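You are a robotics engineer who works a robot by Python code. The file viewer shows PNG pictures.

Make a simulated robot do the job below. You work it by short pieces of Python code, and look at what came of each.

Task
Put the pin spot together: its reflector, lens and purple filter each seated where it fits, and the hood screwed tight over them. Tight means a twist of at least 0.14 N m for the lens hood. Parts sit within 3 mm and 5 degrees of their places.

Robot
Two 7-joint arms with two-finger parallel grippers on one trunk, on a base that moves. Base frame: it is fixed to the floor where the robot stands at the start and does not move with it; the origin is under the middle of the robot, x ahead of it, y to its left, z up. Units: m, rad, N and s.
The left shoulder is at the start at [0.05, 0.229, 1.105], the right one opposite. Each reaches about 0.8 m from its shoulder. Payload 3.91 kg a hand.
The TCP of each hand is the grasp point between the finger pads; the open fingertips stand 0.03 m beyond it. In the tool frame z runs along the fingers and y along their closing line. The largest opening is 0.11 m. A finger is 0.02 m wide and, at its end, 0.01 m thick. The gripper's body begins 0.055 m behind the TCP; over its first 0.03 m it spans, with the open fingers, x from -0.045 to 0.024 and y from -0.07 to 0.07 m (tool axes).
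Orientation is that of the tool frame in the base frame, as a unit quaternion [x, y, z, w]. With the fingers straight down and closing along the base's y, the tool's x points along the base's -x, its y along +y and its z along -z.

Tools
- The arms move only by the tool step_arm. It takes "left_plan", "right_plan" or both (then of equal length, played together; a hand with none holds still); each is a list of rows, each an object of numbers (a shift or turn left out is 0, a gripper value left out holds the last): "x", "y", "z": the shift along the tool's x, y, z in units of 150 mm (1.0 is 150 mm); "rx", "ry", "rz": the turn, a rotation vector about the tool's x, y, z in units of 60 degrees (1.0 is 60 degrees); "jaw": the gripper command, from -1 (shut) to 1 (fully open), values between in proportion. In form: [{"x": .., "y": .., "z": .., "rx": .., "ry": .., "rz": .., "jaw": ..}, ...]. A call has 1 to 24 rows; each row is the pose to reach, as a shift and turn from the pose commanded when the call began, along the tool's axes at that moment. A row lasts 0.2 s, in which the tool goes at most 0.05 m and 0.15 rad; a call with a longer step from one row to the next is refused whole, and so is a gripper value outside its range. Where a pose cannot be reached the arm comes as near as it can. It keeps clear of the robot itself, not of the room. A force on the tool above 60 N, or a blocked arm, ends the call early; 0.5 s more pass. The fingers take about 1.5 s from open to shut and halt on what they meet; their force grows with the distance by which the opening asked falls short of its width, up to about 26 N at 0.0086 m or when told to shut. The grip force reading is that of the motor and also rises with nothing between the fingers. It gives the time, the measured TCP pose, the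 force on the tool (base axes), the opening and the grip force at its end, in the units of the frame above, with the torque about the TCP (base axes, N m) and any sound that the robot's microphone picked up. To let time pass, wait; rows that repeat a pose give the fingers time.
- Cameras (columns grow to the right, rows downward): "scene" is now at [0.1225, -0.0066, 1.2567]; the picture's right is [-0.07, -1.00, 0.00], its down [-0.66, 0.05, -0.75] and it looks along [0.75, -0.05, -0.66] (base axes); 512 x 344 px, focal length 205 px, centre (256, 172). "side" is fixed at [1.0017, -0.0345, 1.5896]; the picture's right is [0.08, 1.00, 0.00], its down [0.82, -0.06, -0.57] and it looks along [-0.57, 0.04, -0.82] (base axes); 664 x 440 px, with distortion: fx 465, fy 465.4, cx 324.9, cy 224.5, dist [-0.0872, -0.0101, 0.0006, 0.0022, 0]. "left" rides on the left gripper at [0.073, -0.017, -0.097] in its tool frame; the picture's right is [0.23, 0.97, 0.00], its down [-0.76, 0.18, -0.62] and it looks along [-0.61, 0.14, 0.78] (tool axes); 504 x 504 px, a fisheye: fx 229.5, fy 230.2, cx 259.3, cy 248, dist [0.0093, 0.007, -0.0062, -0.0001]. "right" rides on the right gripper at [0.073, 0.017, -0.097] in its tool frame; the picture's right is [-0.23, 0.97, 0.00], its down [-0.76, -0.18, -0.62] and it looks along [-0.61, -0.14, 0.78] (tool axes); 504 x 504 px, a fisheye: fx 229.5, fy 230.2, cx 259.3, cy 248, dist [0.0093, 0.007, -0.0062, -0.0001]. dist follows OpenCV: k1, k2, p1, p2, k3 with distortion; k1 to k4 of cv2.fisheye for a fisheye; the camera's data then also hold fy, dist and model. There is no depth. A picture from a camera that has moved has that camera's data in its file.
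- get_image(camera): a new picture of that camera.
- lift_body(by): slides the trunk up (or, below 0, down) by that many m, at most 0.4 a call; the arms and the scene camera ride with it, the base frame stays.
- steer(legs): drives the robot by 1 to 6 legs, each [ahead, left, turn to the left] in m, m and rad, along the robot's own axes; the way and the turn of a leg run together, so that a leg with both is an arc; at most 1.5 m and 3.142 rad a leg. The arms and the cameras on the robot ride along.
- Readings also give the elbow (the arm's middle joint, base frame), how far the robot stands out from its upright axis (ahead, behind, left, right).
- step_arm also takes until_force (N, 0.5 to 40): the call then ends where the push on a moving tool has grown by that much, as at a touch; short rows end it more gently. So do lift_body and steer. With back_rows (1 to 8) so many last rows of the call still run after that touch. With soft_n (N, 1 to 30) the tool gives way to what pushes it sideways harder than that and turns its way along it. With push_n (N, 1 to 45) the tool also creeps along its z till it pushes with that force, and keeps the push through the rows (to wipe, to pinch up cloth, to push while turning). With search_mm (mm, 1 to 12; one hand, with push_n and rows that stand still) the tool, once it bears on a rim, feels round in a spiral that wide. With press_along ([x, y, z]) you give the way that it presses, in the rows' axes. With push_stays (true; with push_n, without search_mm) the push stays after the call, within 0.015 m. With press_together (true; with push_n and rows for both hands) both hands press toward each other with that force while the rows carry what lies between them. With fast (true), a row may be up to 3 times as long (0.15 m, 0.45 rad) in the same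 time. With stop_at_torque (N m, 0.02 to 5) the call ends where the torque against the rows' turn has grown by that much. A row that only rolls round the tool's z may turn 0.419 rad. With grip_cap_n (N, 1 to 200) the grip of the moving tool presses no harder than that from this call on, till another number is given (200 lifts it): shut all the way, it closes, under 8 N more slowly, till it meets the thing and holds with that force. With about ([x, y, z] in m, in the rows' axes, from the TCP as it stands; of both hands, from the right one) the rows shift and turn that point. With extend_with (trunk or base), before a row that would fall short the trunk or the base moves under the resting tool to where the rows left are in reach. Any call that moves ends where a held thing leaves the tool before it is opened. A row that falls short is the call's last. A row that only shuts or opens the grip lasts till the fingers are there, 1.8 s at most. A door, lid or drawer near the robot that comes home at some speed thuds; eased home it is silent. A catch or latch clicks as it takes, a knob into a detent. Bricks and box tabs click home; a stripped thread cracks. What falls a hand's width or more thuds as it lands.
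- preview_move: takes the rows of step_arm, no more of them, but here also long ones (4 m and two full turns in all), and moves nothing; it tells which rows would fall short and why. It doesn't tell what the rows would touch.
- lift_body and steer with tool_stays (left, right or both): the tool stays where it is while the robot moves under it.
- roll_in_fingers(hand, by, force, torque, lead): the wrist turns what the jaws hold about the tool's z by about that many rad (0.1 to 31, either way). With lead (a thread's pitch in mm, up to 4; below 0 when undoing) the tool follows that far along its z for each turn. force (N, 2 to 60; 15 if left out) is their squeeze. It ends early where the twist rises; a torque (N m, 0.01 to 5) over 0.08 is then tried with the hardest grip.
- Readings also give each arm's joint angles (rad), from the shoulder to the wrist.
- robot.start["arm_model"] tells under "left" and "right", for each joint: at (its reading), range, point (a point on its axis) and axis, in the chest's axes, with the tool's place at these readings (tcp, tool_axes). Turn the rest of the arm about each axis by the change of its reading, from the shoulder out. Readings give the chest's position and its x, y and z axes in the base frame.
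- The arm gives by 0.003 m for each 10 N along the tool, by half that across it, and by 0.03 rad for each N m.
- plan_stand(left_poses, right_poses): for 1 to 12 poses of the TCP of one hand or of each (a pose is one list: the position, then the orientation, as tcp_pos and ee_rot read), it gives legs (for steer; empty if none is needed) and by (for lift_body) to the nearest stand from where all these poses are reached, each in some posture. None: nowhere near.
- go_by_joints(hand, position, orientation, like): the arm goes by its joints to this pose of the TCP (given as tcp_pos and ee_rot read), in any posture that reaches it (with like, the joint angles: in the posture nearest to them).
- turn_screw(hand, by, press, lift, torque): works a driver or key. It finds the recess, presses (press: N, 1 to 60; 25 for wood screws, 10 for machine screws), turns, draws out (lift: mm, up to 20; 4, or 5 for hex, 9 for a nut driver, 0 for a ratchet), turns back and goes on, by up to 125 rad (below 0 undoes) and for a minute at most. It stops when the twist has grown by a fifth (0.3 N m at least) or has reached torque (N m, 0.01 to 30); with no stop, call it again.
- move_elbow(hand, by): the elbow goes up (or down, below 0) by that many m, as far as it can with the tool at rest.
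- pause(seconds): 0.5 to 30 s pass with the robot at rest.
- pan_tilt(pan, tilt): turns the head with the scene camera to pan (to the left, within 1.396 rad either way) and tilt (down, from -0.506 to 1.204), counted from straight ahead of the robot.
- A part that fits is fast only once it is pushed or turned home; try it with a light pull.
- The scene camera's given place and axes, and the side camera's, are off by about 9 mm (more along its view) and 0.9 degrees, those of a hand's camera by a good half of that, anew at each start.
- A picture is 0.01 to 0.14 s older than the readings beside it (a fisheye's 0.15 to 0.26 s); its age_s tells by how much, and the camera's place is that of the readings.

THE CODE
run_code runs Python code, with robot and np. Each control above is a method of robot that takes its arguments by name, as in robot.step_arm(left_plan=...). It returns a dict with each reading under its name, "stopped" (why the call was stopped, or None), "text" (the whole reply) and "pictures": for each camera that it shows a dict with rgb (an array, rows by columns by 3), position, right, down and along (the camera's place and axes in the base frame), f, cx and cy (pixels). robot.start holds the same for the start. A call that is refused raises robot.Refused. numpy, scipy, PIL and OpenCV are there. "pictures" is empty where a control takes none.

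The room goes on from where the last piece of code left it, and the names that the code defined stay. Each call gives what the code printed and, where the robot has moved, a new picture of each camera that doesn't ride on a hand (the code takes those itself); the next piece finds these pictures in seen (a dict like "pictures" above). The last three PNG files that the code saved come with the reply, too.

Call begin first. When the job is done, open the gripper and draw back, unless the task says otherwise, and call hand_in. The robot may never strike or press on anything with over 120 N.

Request:
begin()

```text
The code runs in /workdir/runs/start0.
time: 0.0
left_tcp_pos: [0.5135, 0.1853, 1.1645]
left_ee_rot: [0.0, 1.0, 0.0, 0.001]
left_wrist_force: [0.1, 0.0, -0.1]
left_wrist_torque: [0.0, 0.0, 0.0]
left_grip_width: 0.1099
left_grip_force: 0.2
left_joint angles: [2.012, 0.496, -1.478, 1.183, -1.307, 1.99, -2.379]
left_elbow: [0.3037, 0.3606, 1.2271]
right_tcp_pos: [0.3697, -0.1897, 1.1553]
right_ee_rot: [0.0, 1.0, 0.0, 0.0]
right_wrist_force: [-0.7, 0.6, 0.3]
right_wrist_torque: [0.0, 0.0, -0.02]
right_grip_width: 0.11
right_grip_force: 0.0
right_joint angles: [2.004, 0.784, -1.307, 1.84, -1.082, 2.011, -1.932]
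right_elbow: [0.2607, -0.4352, 1.2068]
trunk travel left (down, up): [-0.325, 0.178]
robot x, y, heading: [0.0006, -0.0023, 0.001]
stands out: [0.563, 0.295, 0.424, 0.501]
chest position: [0.0001, 0.0, 1.1037]
chest axes: [[1.0, 0.0, 0.0], [0.0, 1.0, 0.0], [0.0, 0.0, 1.0]]
head pan, tilt: [-0.07, 0.726]
at 0 s; pictures: scene, side
```

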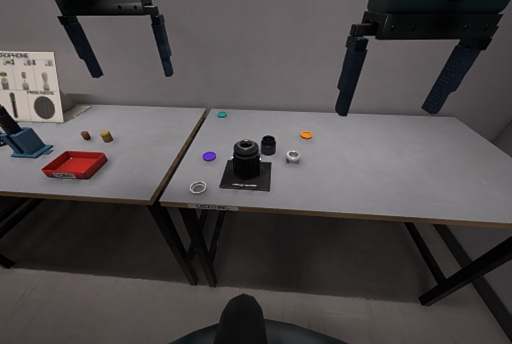

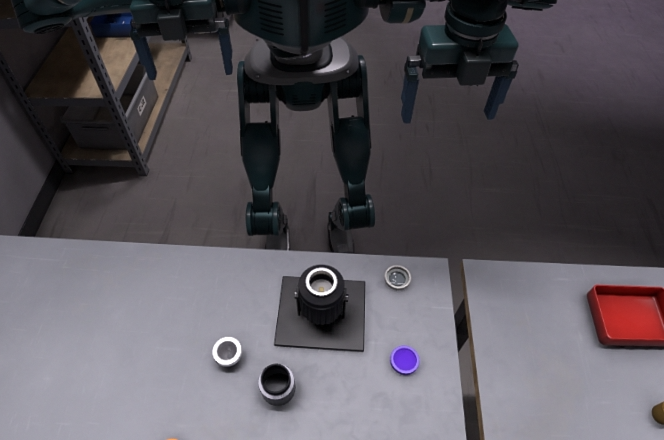

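```python
from PIL import Image
import cv2
print(robot.start.keys())
for k,v in robot.start['pictures'].items():
    print(k,{a:b for a,b in v.items() if a!='rgb'})
print(robot.start['arm_model'])
def save(name,rgb,box=None,s=1):
    im=Image.fromarray(rgb)
    if box: im=im.crop(box)
    if s!=1: im=im.resize((int(im.width*s),int(im.height*s)),Image.LANCZOS)
    im.save(name)
P=robot.start['pictures']
save('a.png',P['side']['rgb'],(190,240,450,440),4)
save('b.png',P['scene']['rgb'],(170,95,330,220),6)
```

```text
dict_keys(['stopped', 'text', 'time', 'left_tcp_pos', 'left_ee_rot', 'left_wrist_force', 'left_wrist_torque', 'left_grip_width', 'left_grip_force', 'left_joint angles', 'left_elbow', 'right_tcp_pos', 'right_ee_rot', 'right_wrist_force', 'right_wrist_torque', 'right_grip_width', 'right_grip_force', 'right_joint angles', 'right_elbow', 'trunk travel left (down, up)', 'robot x, y, heading', 'stands out', 'chest position', 'chest axes', 'head pan, tilt', 'pictures', 'arm_model'])
scene {'position': array([ 0.1225, -0.0066,  1.2567]), 'right': array([-0.0705, -0.9975,  0.    ]), 'down': array([-0.6626,  0.0468, -0.7475]), 'along': array([ 0.7456, -0.0527, -0.6643]), 'f': 204.9, 'cx': 256.0, 'cy': 172.0, 'age_s': 0.036}
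right {'position': array([ 0.2983, -0.172 ,  1.2529]), 'right': array([0.2265, 0.9741, 0.001 ]), 'down': array([ 0.761 , -0.1776,  0.624 ]), 'along': array([ 0.6079, -0.1405, -0.7814]), 'f': 229.5, 'cx': 259.3, 'cy': 248.0, 'fy': 230.2, 'dist': array([ 0.0093,  0.007 , -0.0062, -0.0001]), 'model': 'fisheye', 'age_s': 0.222}
left {'position': array([0.4426, 0.1672, 1.26  ]), 'right': array([-0.2272,  0.9739,  0.0013]), 'down': array([0.7612, 0.1767, 0.6241]), 'along': array([ 0.6075,  0.1428, -0.7814]), 'f': 229.5, 'cx': 259.3, 'cy': 248.0, 'fy': 230.2, 'dist': array([ 0.0093,  0.007 , -0.0062, -0.0001]), 'model': 'fisheye', 'age_s': 0.175}
side {'position': array([ 1.0017, -0.0345,  1.5896]), 'right': array([0.0785, 0.9969, 0.    ]), 'down': array([ 0.8178, -0.0644, -0.5719]), 'along': array([-0.5702,  0.0449, -0.8203]), 'f': 465.0, 'cx': 324.9, 'cy': 224.5, 'fy': 465.4, 'dist': array([-0.0872, -0.0101,  0.0006,  0.0022,  0.    ]), 'model': 'radial', 'age_s': 0.076}
{'left': {'at': [2.01184, 0.49532, -1.4776, 1.18298, -1.30743, 1.98915, -2.37906], 'range': [[-1.15192, 2.96706], [-0.40143, 2.56563], [-2.56563, 2.56563], [0.03491, 2.51327], [-2.86234, 2.86234], [-2.00713, 2.00713], [-3.00197, 3.00197]], 'point': [[0.05, 0.1646, 0.0], [0.05, 0.229, 0.0], [0.124, 0.2732, 0.0349], [0.3044, 0.3588, 0.1222], [0.3796, 0.3136, 0.166], [0.5143, 0.1849, 0.2491], [0.5144, 0.1849, 0.1941]], 'axis': [[0.0, -1.0, 0.0], [-0.427, 0.0, 0.9043], [-0.7956, -0.4753, -0.3757], [0.4651, -0.0818, -0.8815], [-0.6602, 0.6313, -0.4069], [0.6905, 0.7233, 0.0019], [-0.0019, -0.0008, 1.0]], 'slides': [False, False, False, False, False, False, False], 'tcp': [0.5146, 0.185, 0.0591], 'tool_axes': [[-1.0, -0.0003, -0.0019], [-0.0003, 1.0, 0.0008], [0.0019, 0.0008, -1.0]]}, 'right': {'at': [2.00416, 0.784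, -1.30638, 1.83923, -1.08141, 2.00992, -1.9326], 'range': [[-1.15192, 2.96706], [-0.40143, 2.56563], [-2.56563, 2.56563], [0.03491, 2.51327], [-2.86234, 2.86234], [-2.00713, 2.00713], [-3.00197, 3.00197]], 'point': [[0.05, -0.1646, 0.0], [0.05, -0.229, 0.0], [0.1098, -0.2947, 0.0277], [0.2594, -0.4342, 0.1026], [0.3052, -0.363, 0.152], [0.3705, -0.1903, 0.2389], [0.3706, -0.1903, 0.1839]], 'axis': [[0.0, -1.0, 0.0], [0.4199, 0.0, -0.9076], [0.6427, -0.7061, 0.2974], [-0.5728, -0.1851, 0.7985], [0.3202, 0.8463, 0.4258], [-0.9353, 0.3539, -0.0001], [0.0003, 0.0006, -1.0]], 'slides': [False, False, False, False, False, False, False], 'tcp': [0.3706, -0.1902, 0.0489], 'tool_axes': [[-1.0, -0.0001, -0.0003], [-0.0001, 1.0, 0.0006], [0.0003, 0.0006, -1.0]]}}
at 0 s; pictures: a.png, b.png
```

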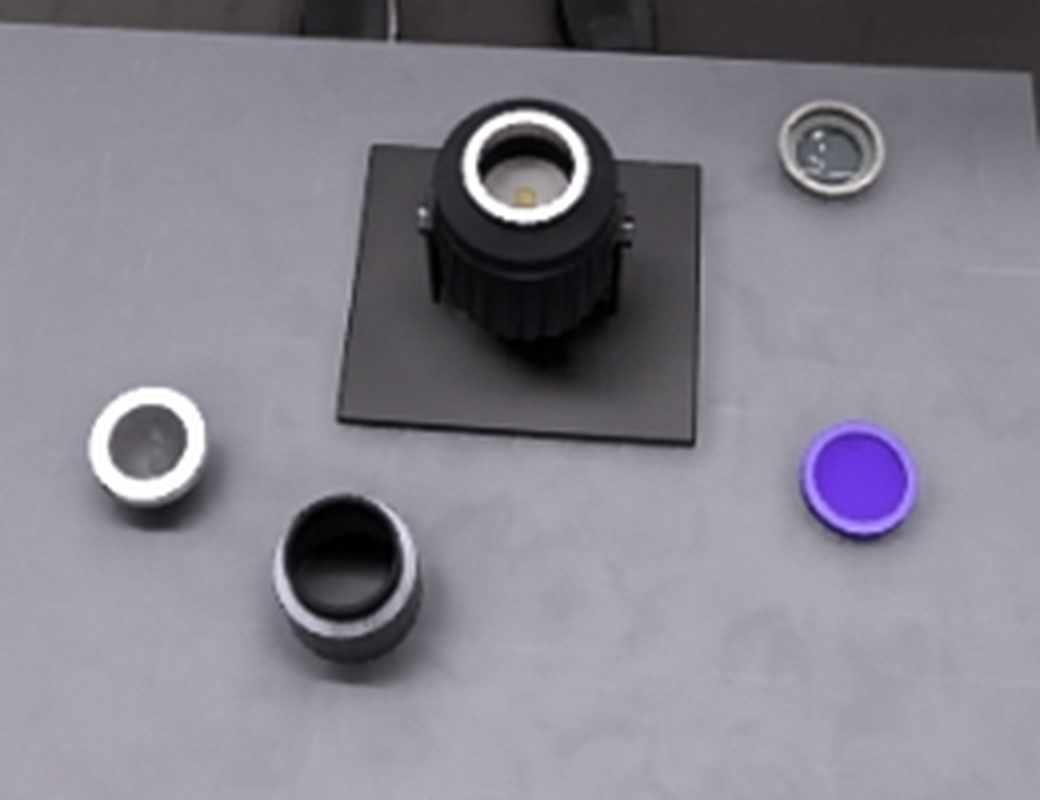

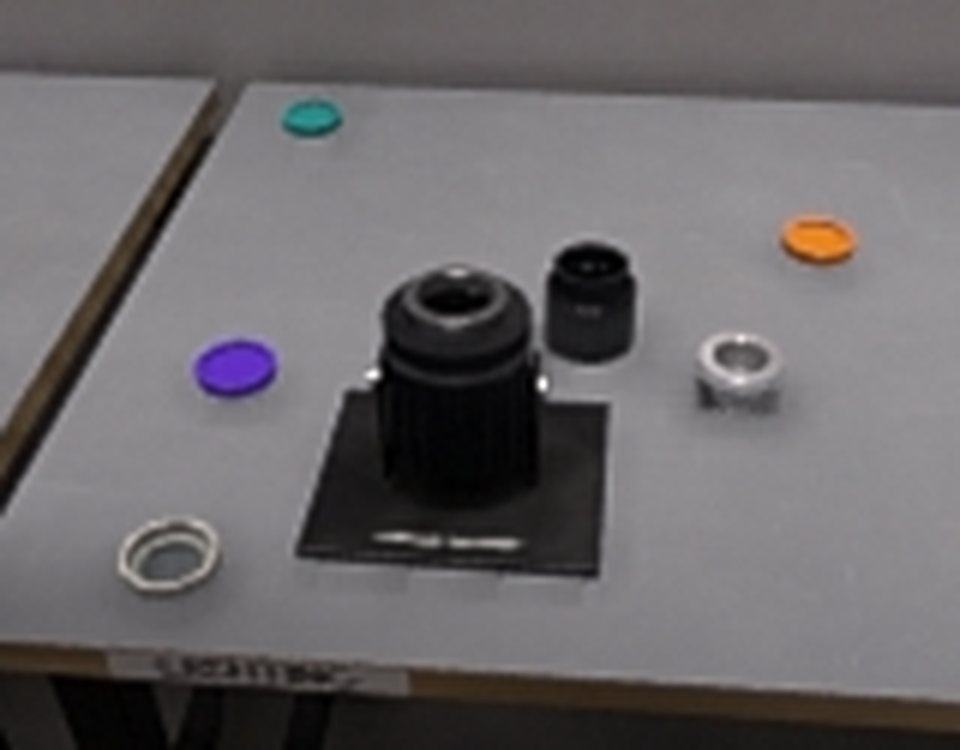

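```python
from scipy.spatial.transform import Rotation as Rot
def ray(c,u,v):
    fy=c.get('fy',c['f']); K=np.array([[c['f'],0,c['cx']],[0,fy,c['cy']],[0,0,1.]])
    p=np.array([[[u,v]]],float)
    m=c.get('model')
    if m=='fisheye': q=cv2.fisheye.undistortPoints(p,K,np.array(c['dist'],float))[0,0]
    elif m=='radial': q=cv2.undistortPoints(p,K,np.array(c['dist'],float))[0,0]
    else: q=np.array([(u-c['cx'])/c['f'],(v-c['cy'])/fy])
    d=q[0]*np.array(c['right'])+q[1]*np.array(c['down'])+np.array(c['along'])
    return np.array(c['position']),d/np.linalg.norm(d)
def proj(c,X):
    X=np.atleast_2d(X)-np.array(c['position'])
    Pc=np.stack([X@c['right'],X@c['down'],X@c['along']],1)
    fy=c.get('fy',c['f']); K=np.array([[c['f'],0,c['cx']],[0,fy,c['cy']],[0,0,1.]])
    m=c.get('model')
    if m=='fisheye':
        r=np.hypot(Pc[:,0],Pc[:,1]); th=np.arctan2(r,Pc[:,2]); k=c['dist']
        td=th*(1+k[0]*th**2+k[1]*th**4+k[2]*th**6+k[3]*th**8)
        s=td/np.maximum(r,1e-12)
        return np.stack([c['f']*Pc[:,0]*s+c['cx'],fy*Pc[:,1]*s+c['cy']],1)
    if m=='radial':
        return cv2.projectPoints(Pc,np.zeros(3),np.zeros(3),K,np.array(c['dist'],float))[0][:,0]
    return np.stack([c['f']*Pc[:,0]/Pc[:,2]+c['cx'],fy*Pc[:,1]/Pc[:,2]+c['cy']],1)
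def tri(rays):
    A=np.zeros((3,3));b=np.zeros(3)
    for o,d in rays:
        M=np.eye(3)-np.outer(d,d);A+=M;b+=M@o
    X=np.linalg.solve(A,b)
    return X,[float(np.linalg.norm(np.cross(X-o,d))) for o,d in rays]
def onz(c,u,v,z):
    o,d=ray(c,u,v);return o+d*(z-o[2])/d[2]
np.set_printoptions(precision=4,suppress=True)
pts={'body':((525,166),(457,297)),'lens':((831,148),(169,553)),'purple':((859,478),(236,365)),'refl':((148,443),(740,354)),'hood':((342,555),(590,262)),
'plate_nl':((700,167),(297,555)),'plate_nr':((372,146),(598,572)),'plate_fl':((694,441),(346,392)),'plate_fr':((338,418),(609,403))}
for k,(a,b) in pts.items():
    print(k,tri([ray(P['side'],190+a[0]/4-.5,240+a[1]/4-.5),ray(P['scene'],170+b[0]/6-.5,95+b[1]/6-.5)]))
save('a.png',P['left']['rgb'],None,2);save('b.png',P['right']['rgb'],None,2)
```

```text
body (array([ 0.6413, -0.0125,  0.9094]), [0.00048172816326528536, 0.0004817281632652903])
lens (array([0.5828, 0.1413, 0.7962]), [0.002507845210578842, 0.002507845210578922])
purple (array([0.7456, 0.125 , 0.7956]), [0.00061504998062347, 0.0006150499806234781])
refl (array([ 0.7124, -0.1826,  0.8126]), [0.00017442475369781478, 0.00017442475369787444])
hood (array([ 0.7756, -0.0973,  0.8416]), [0.00010544850650669669, 0.00010544850650674116])
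plate_nl (array([0.5843, 0.0769, 0.7887]), [0.0016268844176547295, 0.0016268844176547403])
plate_nr (array([ 0.5609, -0.0809,  0.7889]), [0.0019710200130988215, 0.0019710200130987877])
plate_fl (array([0.7209, 0.0563, 0.7899]), [0.0010098168223797164, 0.0010098168223797441])
plate_fr (array([ 0.6984, -0.102 ,  0.7904]), [6.5670164898261e-05, 6.567016489823707e-05])
at 0 s; pictures: a.png, b.png
```

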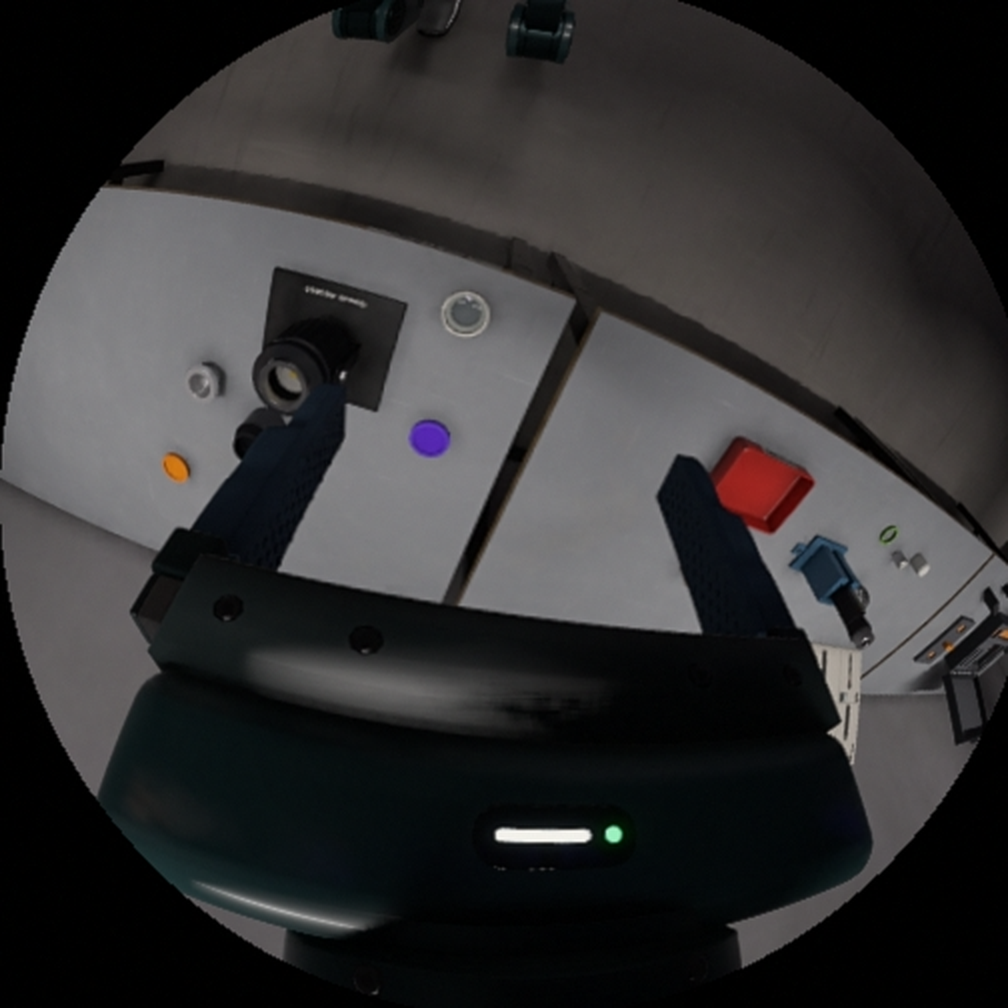

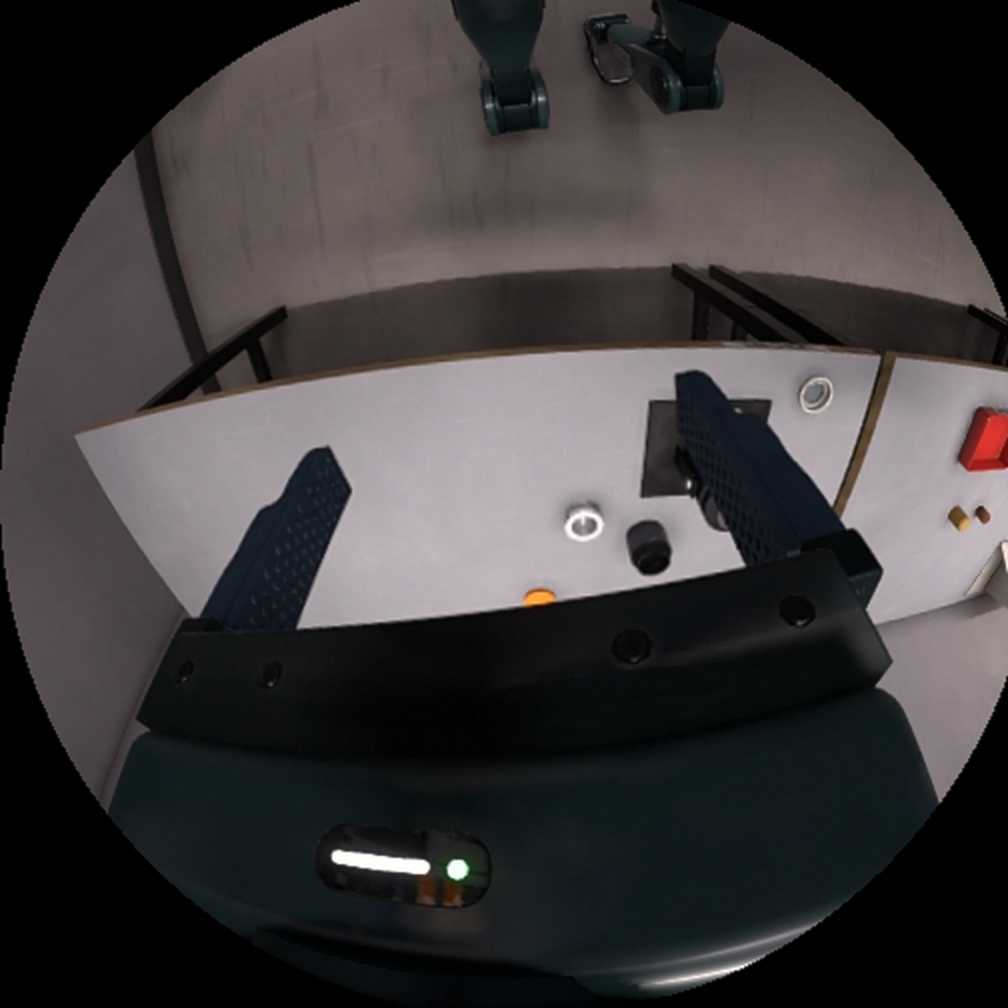

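```python
q=[0,1,0,0]
print(robot.plan_stand(left_poses=[[0.583,0.141,0.82]+q,[0.746,0.125,0.82]+q,[0.641,-0.012,0.95]+q,[0.641,-0.012,1.05]+q],right_poses=[[0.712,-0.183,0.82]+q,[0.776,-0.097,0.83]+q,[0.641,-0.012,0.95]+q,[0.641,-0.012,1.05]+q]))
for u,v in [(0,236),(200,245),(440,257),(600,264)]:
    print(onz(P['side'],u,v,0.785))
print(onz(P['side'],340,250,0.02))
```

```text
{'stopped': None, 'text': 'legs: [[0.3, 0.0, 0.0]]\nby: 0.0', 'legs': [[0.3, 0.0, 0.0]], 'by': 0.0, 'pictures': {}}
[ 0.4166 -0.7036  0.785 ]
[ 0.4735 -0.2514  0.785 ]
[0.5404 0.235  0.785 ]
[0.5849 0.5642 0.785 ]
[0.0381 0.1014 0.02  ]
at 0 s; pictures: scene, side
```

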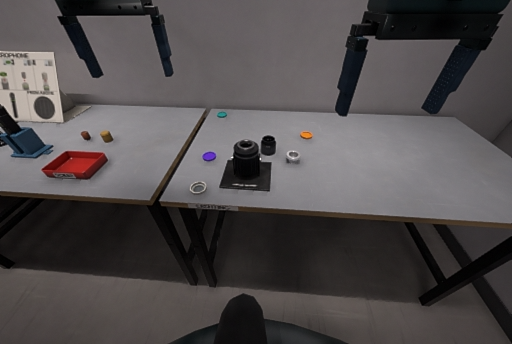

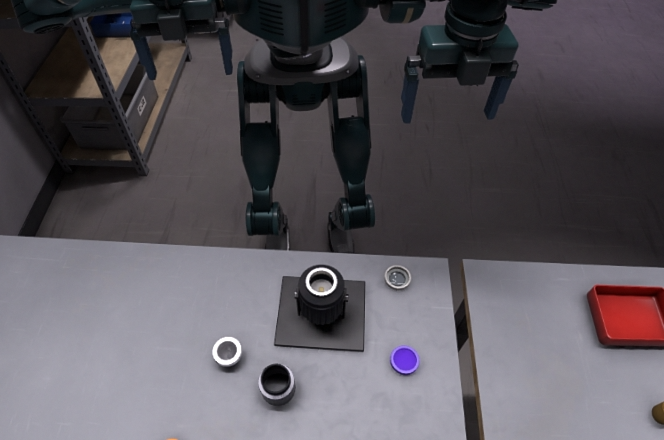

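```python
r=robot.steer(legs=[[0.22,0,0]])
print(r['text'])
for L,Rr in [([[0.583,0.141,0.82]+q,[0.746,0.125,0.82]+q,[0.641,-0.012,0.95]+q,[0.641,-0.012,1.05]+q],None),(None,[[0.712,-0.183,0.82]+q,[0.641,-0.012,0.95]+q,[0.641,-0.012,1.05]+q]),(None,[[0.776,-0.097,0.83]+q])]:
    kw={}
    if L: kw['left_poses']=L
    if Rr: kw['right_poses']=Rr
    print(robot.plan_stand(**kw)['text'])
```

```text
time: 2.0
left_tcp_pos: [0.728, 0.1845, 1.1652]
left_ee_rot: [0.0, 1.0, 0.001, 0.001]
left_wrist_force: [0.5, 0.0, 0.3]
left_wrist_torque: [0.03, 0.02, 0.0]
left_grip_width: 0.1099
left_grip_force: 0.1
left_joint angles: [2.012, 0.496, -1.478, 1.183, -1.307, 1.99, -2.379]
left_elbow: [0.5209, 0.3592, 1.2263]
right_tcp_pos: [0.5843, -0.19, 1.1548]
right_ee_rot: [0.0, 1.0, 0.0, 0.0]
right_wrist_force: [0.2, -0.9, -0.5]
right_wrist_torque: [-0.01, 0.03, 0.02]
right_grip_width: 0.11
right_grip_force: 0.1
right_joint angles: [2.004, 0.784, -1.307, 1.84, -1.082, 2.011, -1.932]
right_elbow: [0.473, -0.4347, 1.2078]
trunk travel left (down, up): [-0.325, 0.178]
robot x, y, heading: [0.2178, -0.0012, 0.001]
stands out: [0.563, 0.295, 0.424, 0.501]
chest position: [0.2141, 0.0002, 1.1044]
chest axes: [[1.0, 0.0, -0.0003], [0.0, 1.0, 0.0], [0.0003, 0.0, 1.0]]
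head pan, tilt: [-0.07, 0.726]
legs: []
by: 0.0
legs: []
by: 0.0
legs: [[0.075, 0.0, 0.0]]
by: 0.0
at 2 s; pictures: scene, side
```

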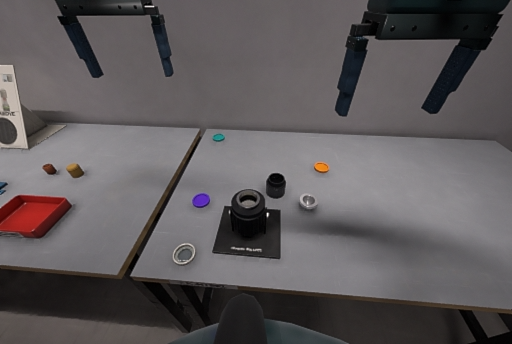

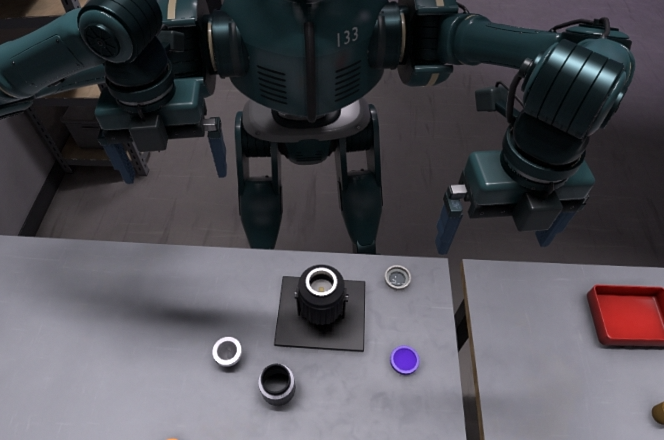

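```python
S=seen['side']
for a,b in [((258,128),(260,183)),((350,125),(360,180)),((300,80),(305,143)),((301,50),(312,112))]:
    o1,d1=ray(S,*a);o2,d2=ray(S,*b)
    print(tri([(o1+np.array([0.214,0,0]),d1),(o2,d2)]))
save('a.png',S['rgb'],(180,60,450,300),4)
```

```text
(array([ 0.182 , -0.1494,  0.6264]), [0.003475413827952035, 0.0034754138279519935])
(array([0.2019, 0.1211, 0.6364]), [0.0016602061521099084, 0.001660206152109951])
(array([ 0.2905, -0.0218,  0.8758]), [0.0005062367056932362, 0.0005062367056932337])
(array([ 0.2912, -0.0105,  0.961 ]), [0.006148786762105946, 0.006148786762105947])
at 2 s; pictures: a.png
```

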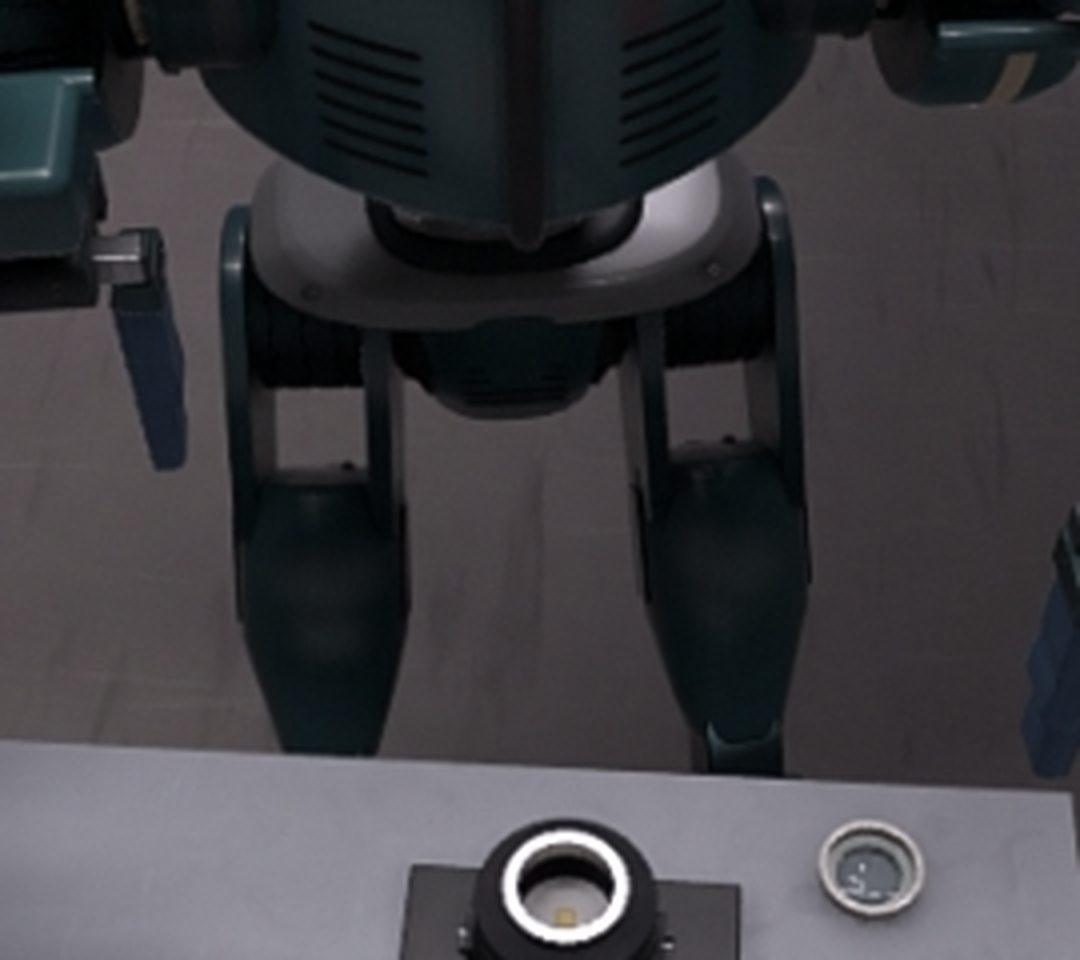

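```python
r=robot.steer(legs=[[0.075,0,0]])
print(r['text'])
ST={'r':r}
def pose(h):
    r=ST['r'];return np.array(r[h+'_tcp_pos']),Rot.from_quat(r[h+'_ee_rot'])
def brief(r,h):
    print(h,'t',r['time'],'pos',np.array(r[h+'_tcp_pos']),'q',np.array(r[h+'_ee_rot']),'F',r[h+'_wrist_force'],'T',r[h+'_wrist_torque'],'w',r[h+'_grip_width'],'gf',r[h+'_grip_force'],'stopped',r['stopped'])
def Rdown(yaw=0,pitch=0):
    # yaw about base z (deg); pitch about tool y
    return Rot.from_euler('z',yaw,degrees=True)*Rot.from_quat([0,1,0,0])*Rot.from_euler('y',pitch,degrees=True)
def rows_to(h,p,R=None,step=0.03,rstep=0.12,jaw=None,nmin=1):
    p0,R0=pose(h)
    d=R0.inv().apply(np.array(p)-p0)
    rv=(R0.inv()*R).as_rotvec() if R is not None else np.zeros(3)
    n=int(max(nmin,np.ceil(np.linalg.norm(d)/step),np.ceil(np.linalg.norm(rv)/rstep)))
    rows=[]
    for i in range(1,n+1):
        f=i/n
        row=dict(zip(['x','y','z','rx','ry','rz'],[float(x) for x in list(d*f/0.15)+list(rv*f/(np.pi/3))]))
        if jaw is not None: row['jaw']=jaw
        rows.append(row)
    return rows
def step(h,rows,quiet=False,**kw):
    r=robot.step_arm(**{h+'_plan':rows},**kw);ST['r']=r
    if not quiet: brief(r,h)
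    return r
def move(h,p,R=None,step_=0.03,jaw=None,quiet=False,**kw):
    while True:
        rows=rows_to(h,p,R,step_,jaw=jaw)
        r=step(h,rows[:24],quiet=quiet or len(rows)>24,**kw)
        if len(rows)<=24 or r['stopped']: return r
def img(cam):
    r=robot.get_image(camera=cam)
    return r['pictures'][cam]
print(robot.preview_move(right_plan=rows_to('right',[0.776,-0.097,0.83],Rdown(),step=0.04))['text'])
print(repr(r['right_tcp_pos']),repr(r['right_ee_rot']))
rr=robot.get_image(camera='right');print(rr.keys(),rr['text'])
```

```text
time: 3.3
left_tcp_pos: [0.8036, 0.1841, 1.1634]
left_ee_rot: [-0.001, 1.0, 0.001, 0.001]
left_wrist_force: [0.6, 0.4, -0.1]
left_wrist_torque: [0.03, -0.02, -0.02]
left_grip_width: 0.1099
left_grip_force: 0.0
left_joint angles: [2.012, 0.496, -1.478, 1.183, -1.307, 1.99, -2.379]
left_elbow: [0.5934, 0.3576, 1.2266]
right_tcp_pos: [0.659, -0.1883, 1.1536]
right_ee_rot: [-0.001, 1.0, 0.0, 0.0]
right_wrist_force: [-0.1, 0.2, -0.6]
right_wrist_torque: [-0.03, 0.01, 0.02]
right_grip_width: 0.11
right_grip_force: 0.0
right_joint angles: [2.004, 0.784, -1.307, 1.84, -1.082, 2.011, -1.932]
right_elbow: [0.549, -0.431, 1.2101]
trunk travel left (down, up): [-0.325, 0.178]
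robot x, y, heading: [0.2909, -0.0022, 0.002]
stands out: [0.563, 0.295, 0.424, 0.501]
chest position: [0.2888, -0.0011, 1.1054]
chest axes: [[1.0, 0.0011, -0.0003], [-0.0011, 1.0, 0.0], [0.0003, 0.0, 1.0]]
head pan, tilt: [-0.07, 0.726]
every row is in reach
[0.659, -0.1883, 1.1536] [-0.001, 1.0, 0.0, 0.0]
dict_keys(['stopped', 'text', 'taken', 'pictures']) taken
at 3 s; pictures: scene, side
```

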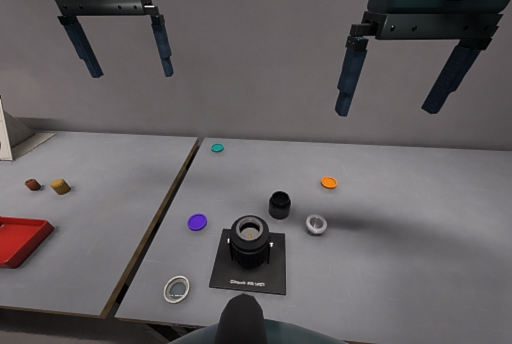

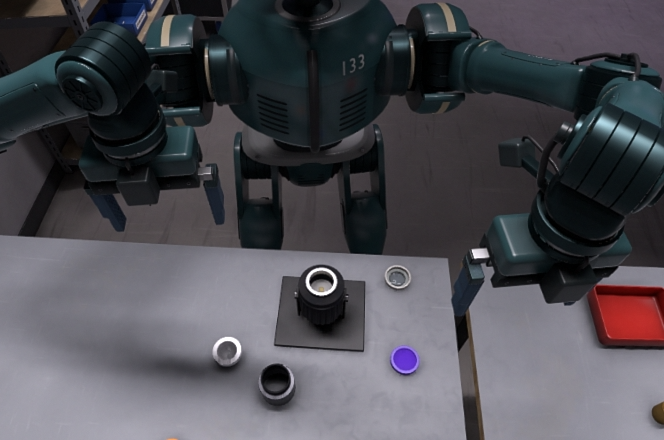

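```python
r=move('right',[0.712,-0.20,0.90],Rdown())
c=img('right');V={'r1':c}
save('a.png',c['rgb'],None,2)
print(r['text'])
```

```text
right t 5.6 pos [ 0.7141 -0.203   0.8981] q [0. 1. 0. 0.] F [-0.5, 0.8, -0.8] T [-0.01, 0.01, -0.03] w 0.11 gf 0.1 stopped None
time: 5.6
left_tcp_pos: [0.8037, 0.1842, 1.1637]
left_ee_rot: [-0.001, 1.0, 0.0, 0.001]
left_wrist_force: [0.2, 0.6, -0.6]
left_wrist_torque: [-0.02, -0.01, 0.02]
left_grip_width: 0.1099
left_grip_force: 0.1
left_joint angles: [2.009, 0.499, -1.478, 1.19, -1.309, 1.984, -2.377]
left_elbow: [0.5924, 0.3595, 1.2282]
right_tcp_pos: [0.7141, -0.203, 0.8981]
right_ee_rot: [0.0, 1.0, 0.0, 0.0]
right_wrist_force: [-0.5, 0.8, -0.8]
right_wrist_torque: [-0.01, 0.01, -0.03]
right_grip_width: 0.11
right_grip_force: 0.1
right_joint angles: [1.611, 0.88, -1.681, 1.951, -1.576, 1.487, -2.072]
right_elbow: [0.5536, -0.4538, 1.1144]
right joints allow a turn about the tool's z of: [5.061, -0.873]
trunk travel left (down, up): [-0.325, 0.178]
robot x, y, heading: [0.2913, -0.0022, 0.002]
stands out: [0.562, 0.295, 0.425, 0.518]
chest position: [0.2897, 0.0004, 1.1076]
chest axes: [[1.0, 0.0011, 0.0001], [-0.0011, 1.0, 0.0], [-0.0001, 0.0, 1.0]]
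head pan, tilt: [-0.07, 0.726]
at 6 s; pictures: scene, side, a.png
```

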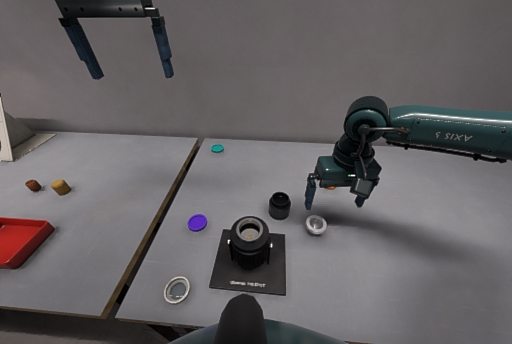

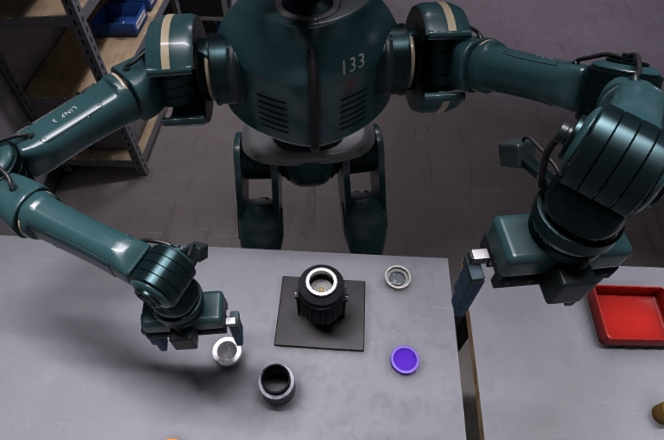

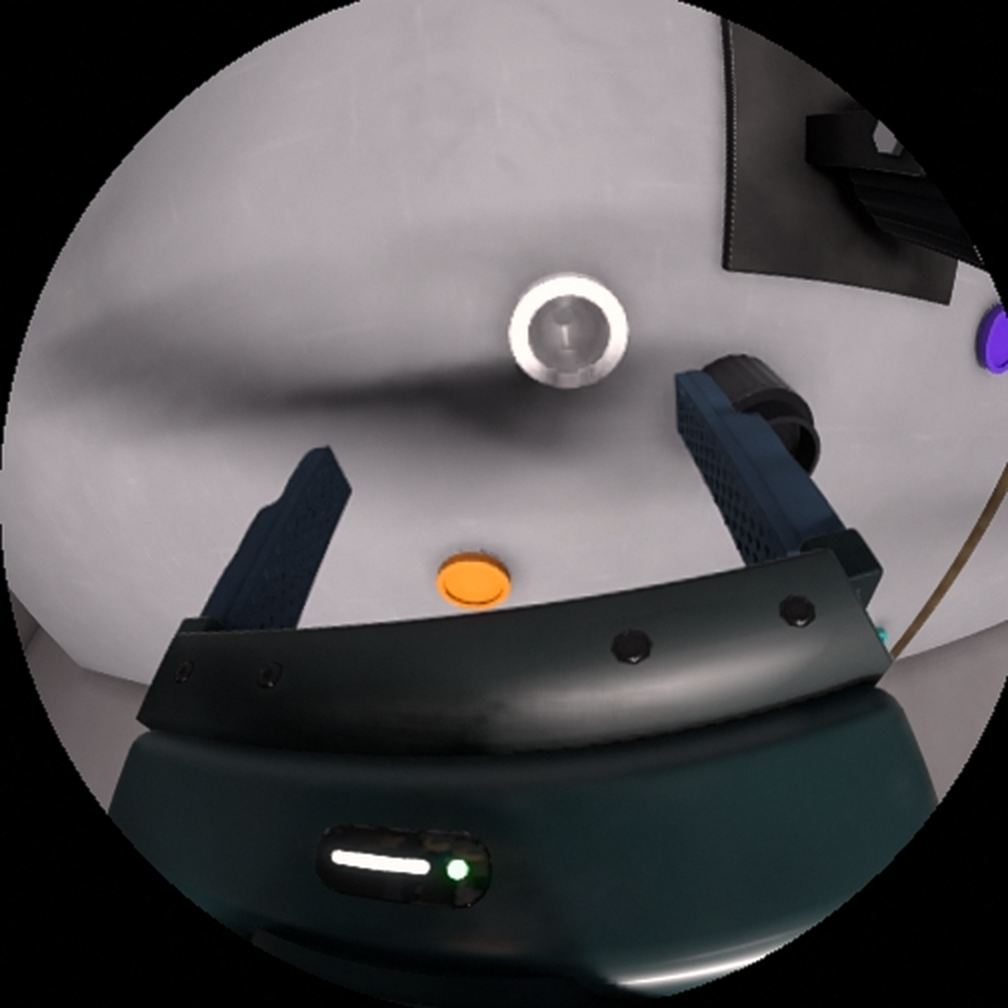

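```python
def shot(h,name):
    robot.pause(seconds=0.5) if False else None
    c=img(h);c['tcp']=pose(h);V[name]=c;return c
def crop(c,X,half=60,s=6):
    u,v=proj(c,X)[0];u=int(round(u));v=int(round(v))
    im=Image.fromarray(c['rgb']).crop((u-half,v-half,u+half,v+half)).resize((2*half*s,2*half*s),Image.BICUBIC)
    return im
V['r1']['tcp']=pose('right')
print(Rdown(0,-35).apply([0,0,1]),Rdown(0,35).apply([0,0,1]))
Rp=Rdown(0,-35) if Rdown(0,-35).apply([0,0,1])[0]>0 else Rdown(0,35)
print(robot.preview_move(right_plan=rows_to('right',[0.70,-0.20,0.875],Rp))['text'])
```

```text
[ 0.5736  0.     -0.8192] [-0.5736  0.     -0.8192]
every row is in reach
at 6 s; pictures: scene, side
```

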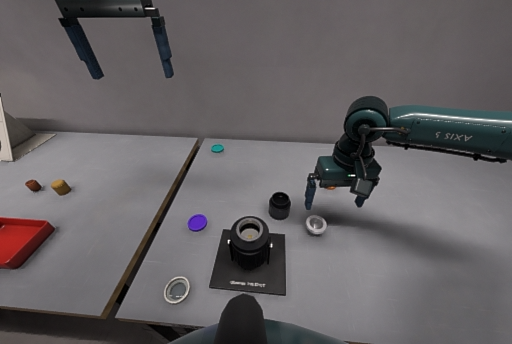

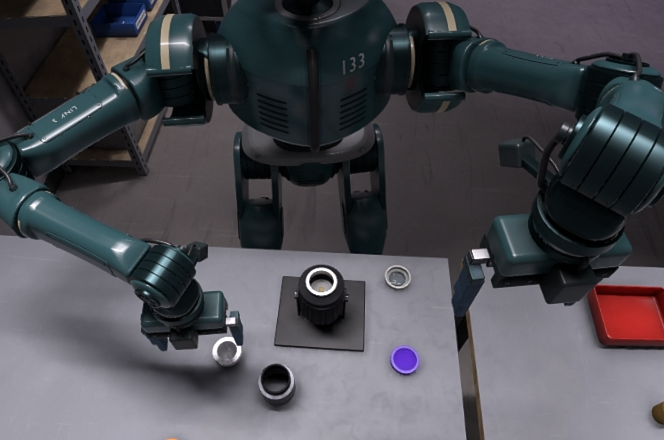

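```python
r=move('right',[0.70,-0.21,0.90],Rp)
r=move('right',[0.71,-0.21,0.865],Rp)
c=shot('right','r2');save('a.png',c['rgb'],None,2)
crop(c,[0.712,-0.183,0.80],60,8).save('b.png')
crop(c,[0.776,-0.097,0.815],60,8).save('c.png')
```

```text
right t 7.2 pos [ 0.6996 -0.209   0.901 ] q [-0.001  0.953  0.002  0.302] F [-0.7, 0.2, -0.6] T [0.03, -0.02, -0.01] w 0.11 gf 0.0 stopped None
right t 8.0 pos [ 0.7092 -0.2107  0.8654] q [ 0.002  0.953 -0.003  0.302] F [-1.3, 0.0, 0.1] T [0.01, 0.01, -0.01] w 0.11 gf 0.0 stopped None
at 8 s; pictures: scene, side, a.png, b.png, c.png
```

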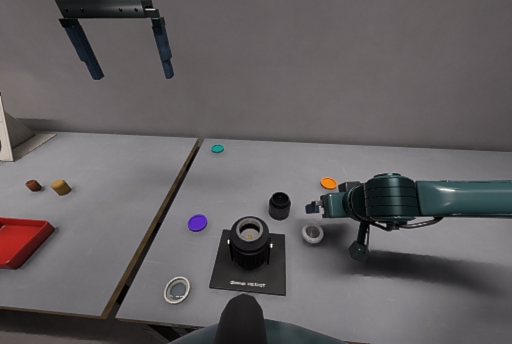

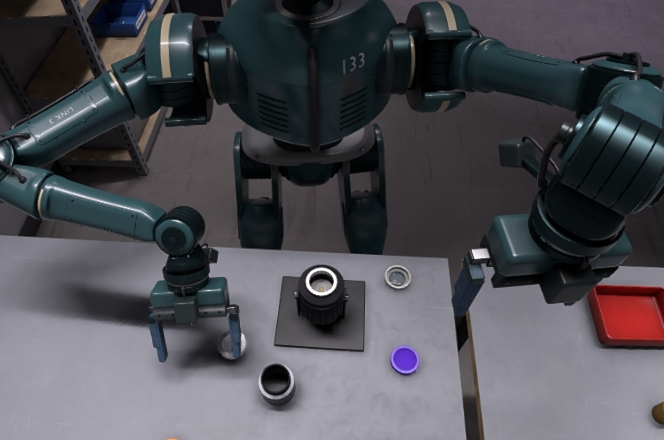

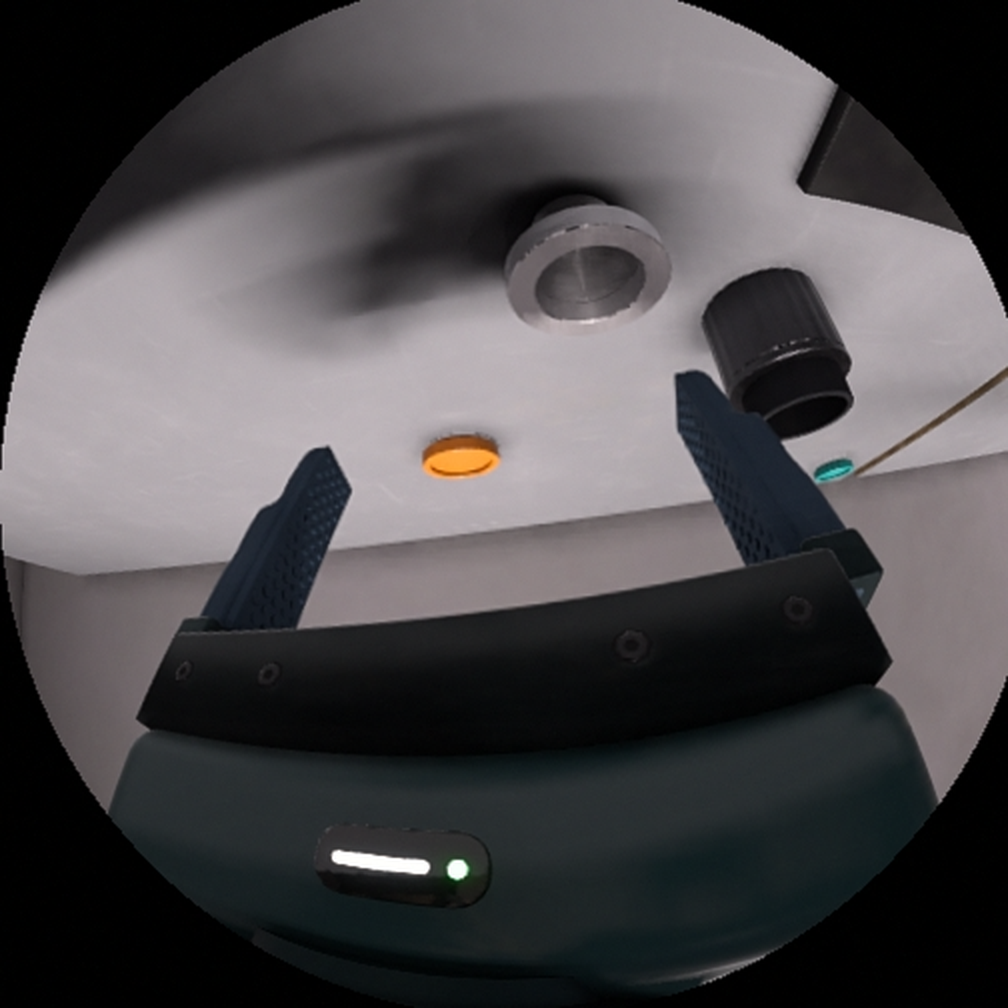

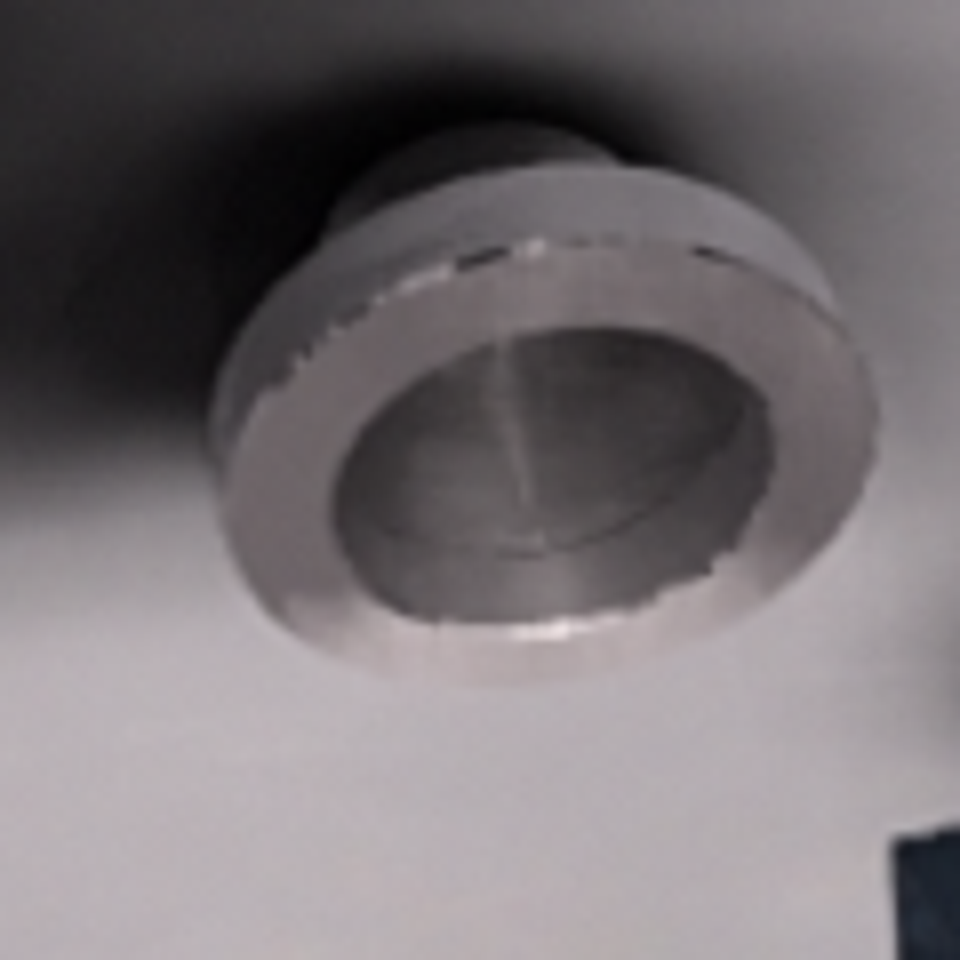

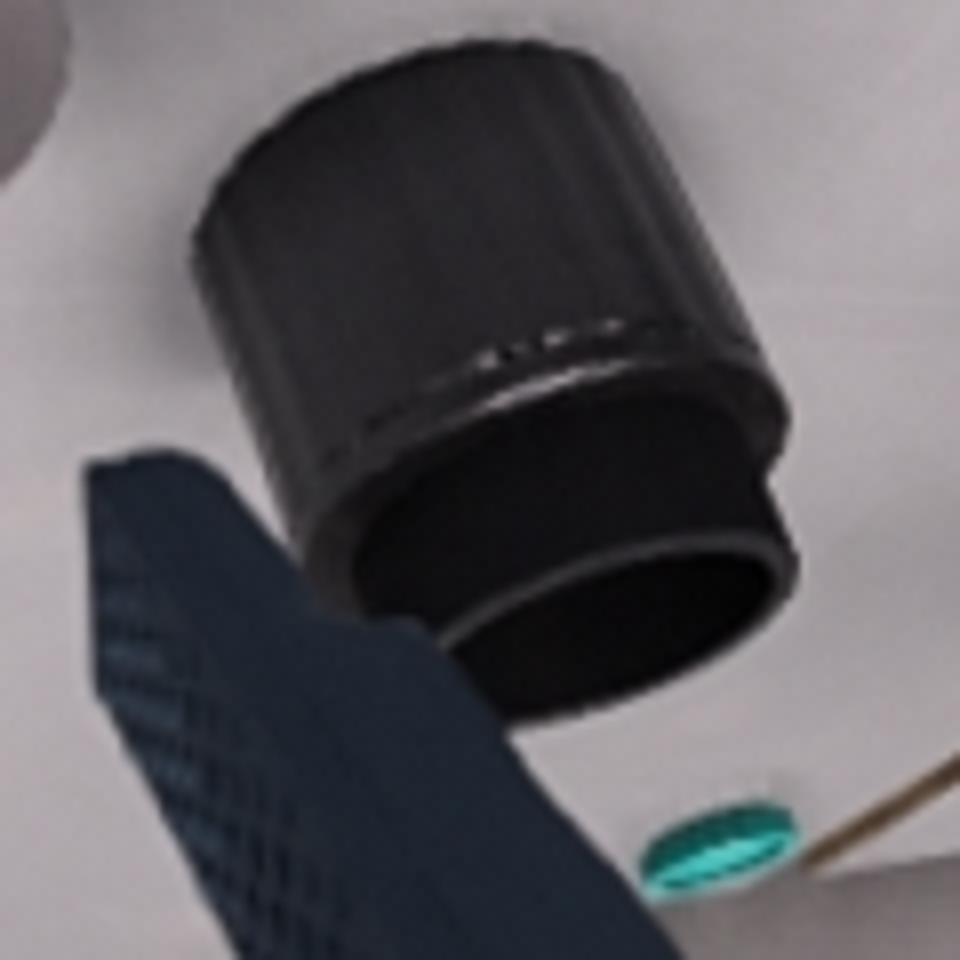

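```python
for k,a,b in [('orange',(474,583),(461,460)),('platecorner',(726,267),(800,188))]:
    print(k,tri([ray(V['r1'],a[0]/2-.5,a[1]/2-.5),ray(V['r2'],b[0]/2-.5,b[1]/2-.5)]))
print('refl r1+side',tri([ray(V['r1'],568/2-.5,330/2-.5),ray(P['side'],226.5,350.3)]))
print('refl r2+side',tri([ray(V['r2'],588/2-.5,277/2-.5),ray(seen['side'],232,345)]))
print(ST['r']['text'])
a=Image.fromarray(S['rgb']).crop((170,300,310,420)).resize((700,600),Image.BICUBIC)
b=Image.fromarray(seen['side']['rgb']).crop((170,300,310,420)).resize((700,600),Image.BICUBIC)
w=Image.new('RGB',(1400,600));w.paste(a,(0,0));w.paste(b,(700,0));w.save('a.png')
save('b.png',seen['scene']['rgb'],(250,160,400,280),7)
```

```text
orange (array([ 0.8713, -0.2714,  0.7862]), [0.0003775470948947578, 0.00037754709489481623])
platecorner (array([ 0.6922, -0.0965,  0.7835]), [0.00035947123337852754, 0.00035947123337849544])
refl r1+side (array([ 0.7072, -0.1816,  0.8009]), [0.0034957178346866733, 0.0034957178346867253])
refl r2+side (array([ 0.7015, -0.1767,  0.8064]), [0.0022013940192030846, 0.0022013940192030872])
time: 8.0
left_tcp_pos: [0.8038, 0.1841, 1.1636]
left_ee_rot: [-0.001, 1.0, 0.0, 0.001]
left_wrist_force: [0.6, 0.1, 0.5]
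left_wrist_torque: [0.02, 0.01, 0.03]
left_grip_width: 0.1099
left_grip_force: 0.2
left_joint angles: [2.007, 0.499, -1.478, 1.192, -1.309, 1.983, -2.375]
left_elbow: [0.5927, 0.36, 1.2298]
right_tcp_pos: [0.7092, -0.2107, 0.8654]
right_ee_rot: [0.002, 0.953, -0.003, 0.302]
right_wrist_force: [-1.3, 0.0, 0.1]
right_wrist_torque: [0.01, 0.01, -0.01]
right_grip_width: 0.11
right_grip_force: 0.0
right_joint angles: [1.47, 1.051, -1.815, 2.337, -2.466, 1.272, -1.655]
right_elbow: [0.5066, -0.4879, 1.0856]
right joints allow a turn about the tool's z of: [5.585, -1.745]
trunk travel left (down, up): [-0.325, 0.178]
robot x, y, heading: [0.2913, -0.0022, 0.002]
stands out: [0.562, 0.295, 0.425, 0.55]
chest position: [0.2885, 0.0003, 1.1076]
chest axes: [[1.0, 0.0011, 0.0001], [-0.0011, 1.0, 0.0001], [-0.0001, -0.0001, 1.0]]
head pan, tilt: [-0.07, 0.726]
at 8 s; pictures: a.png, b.png
```

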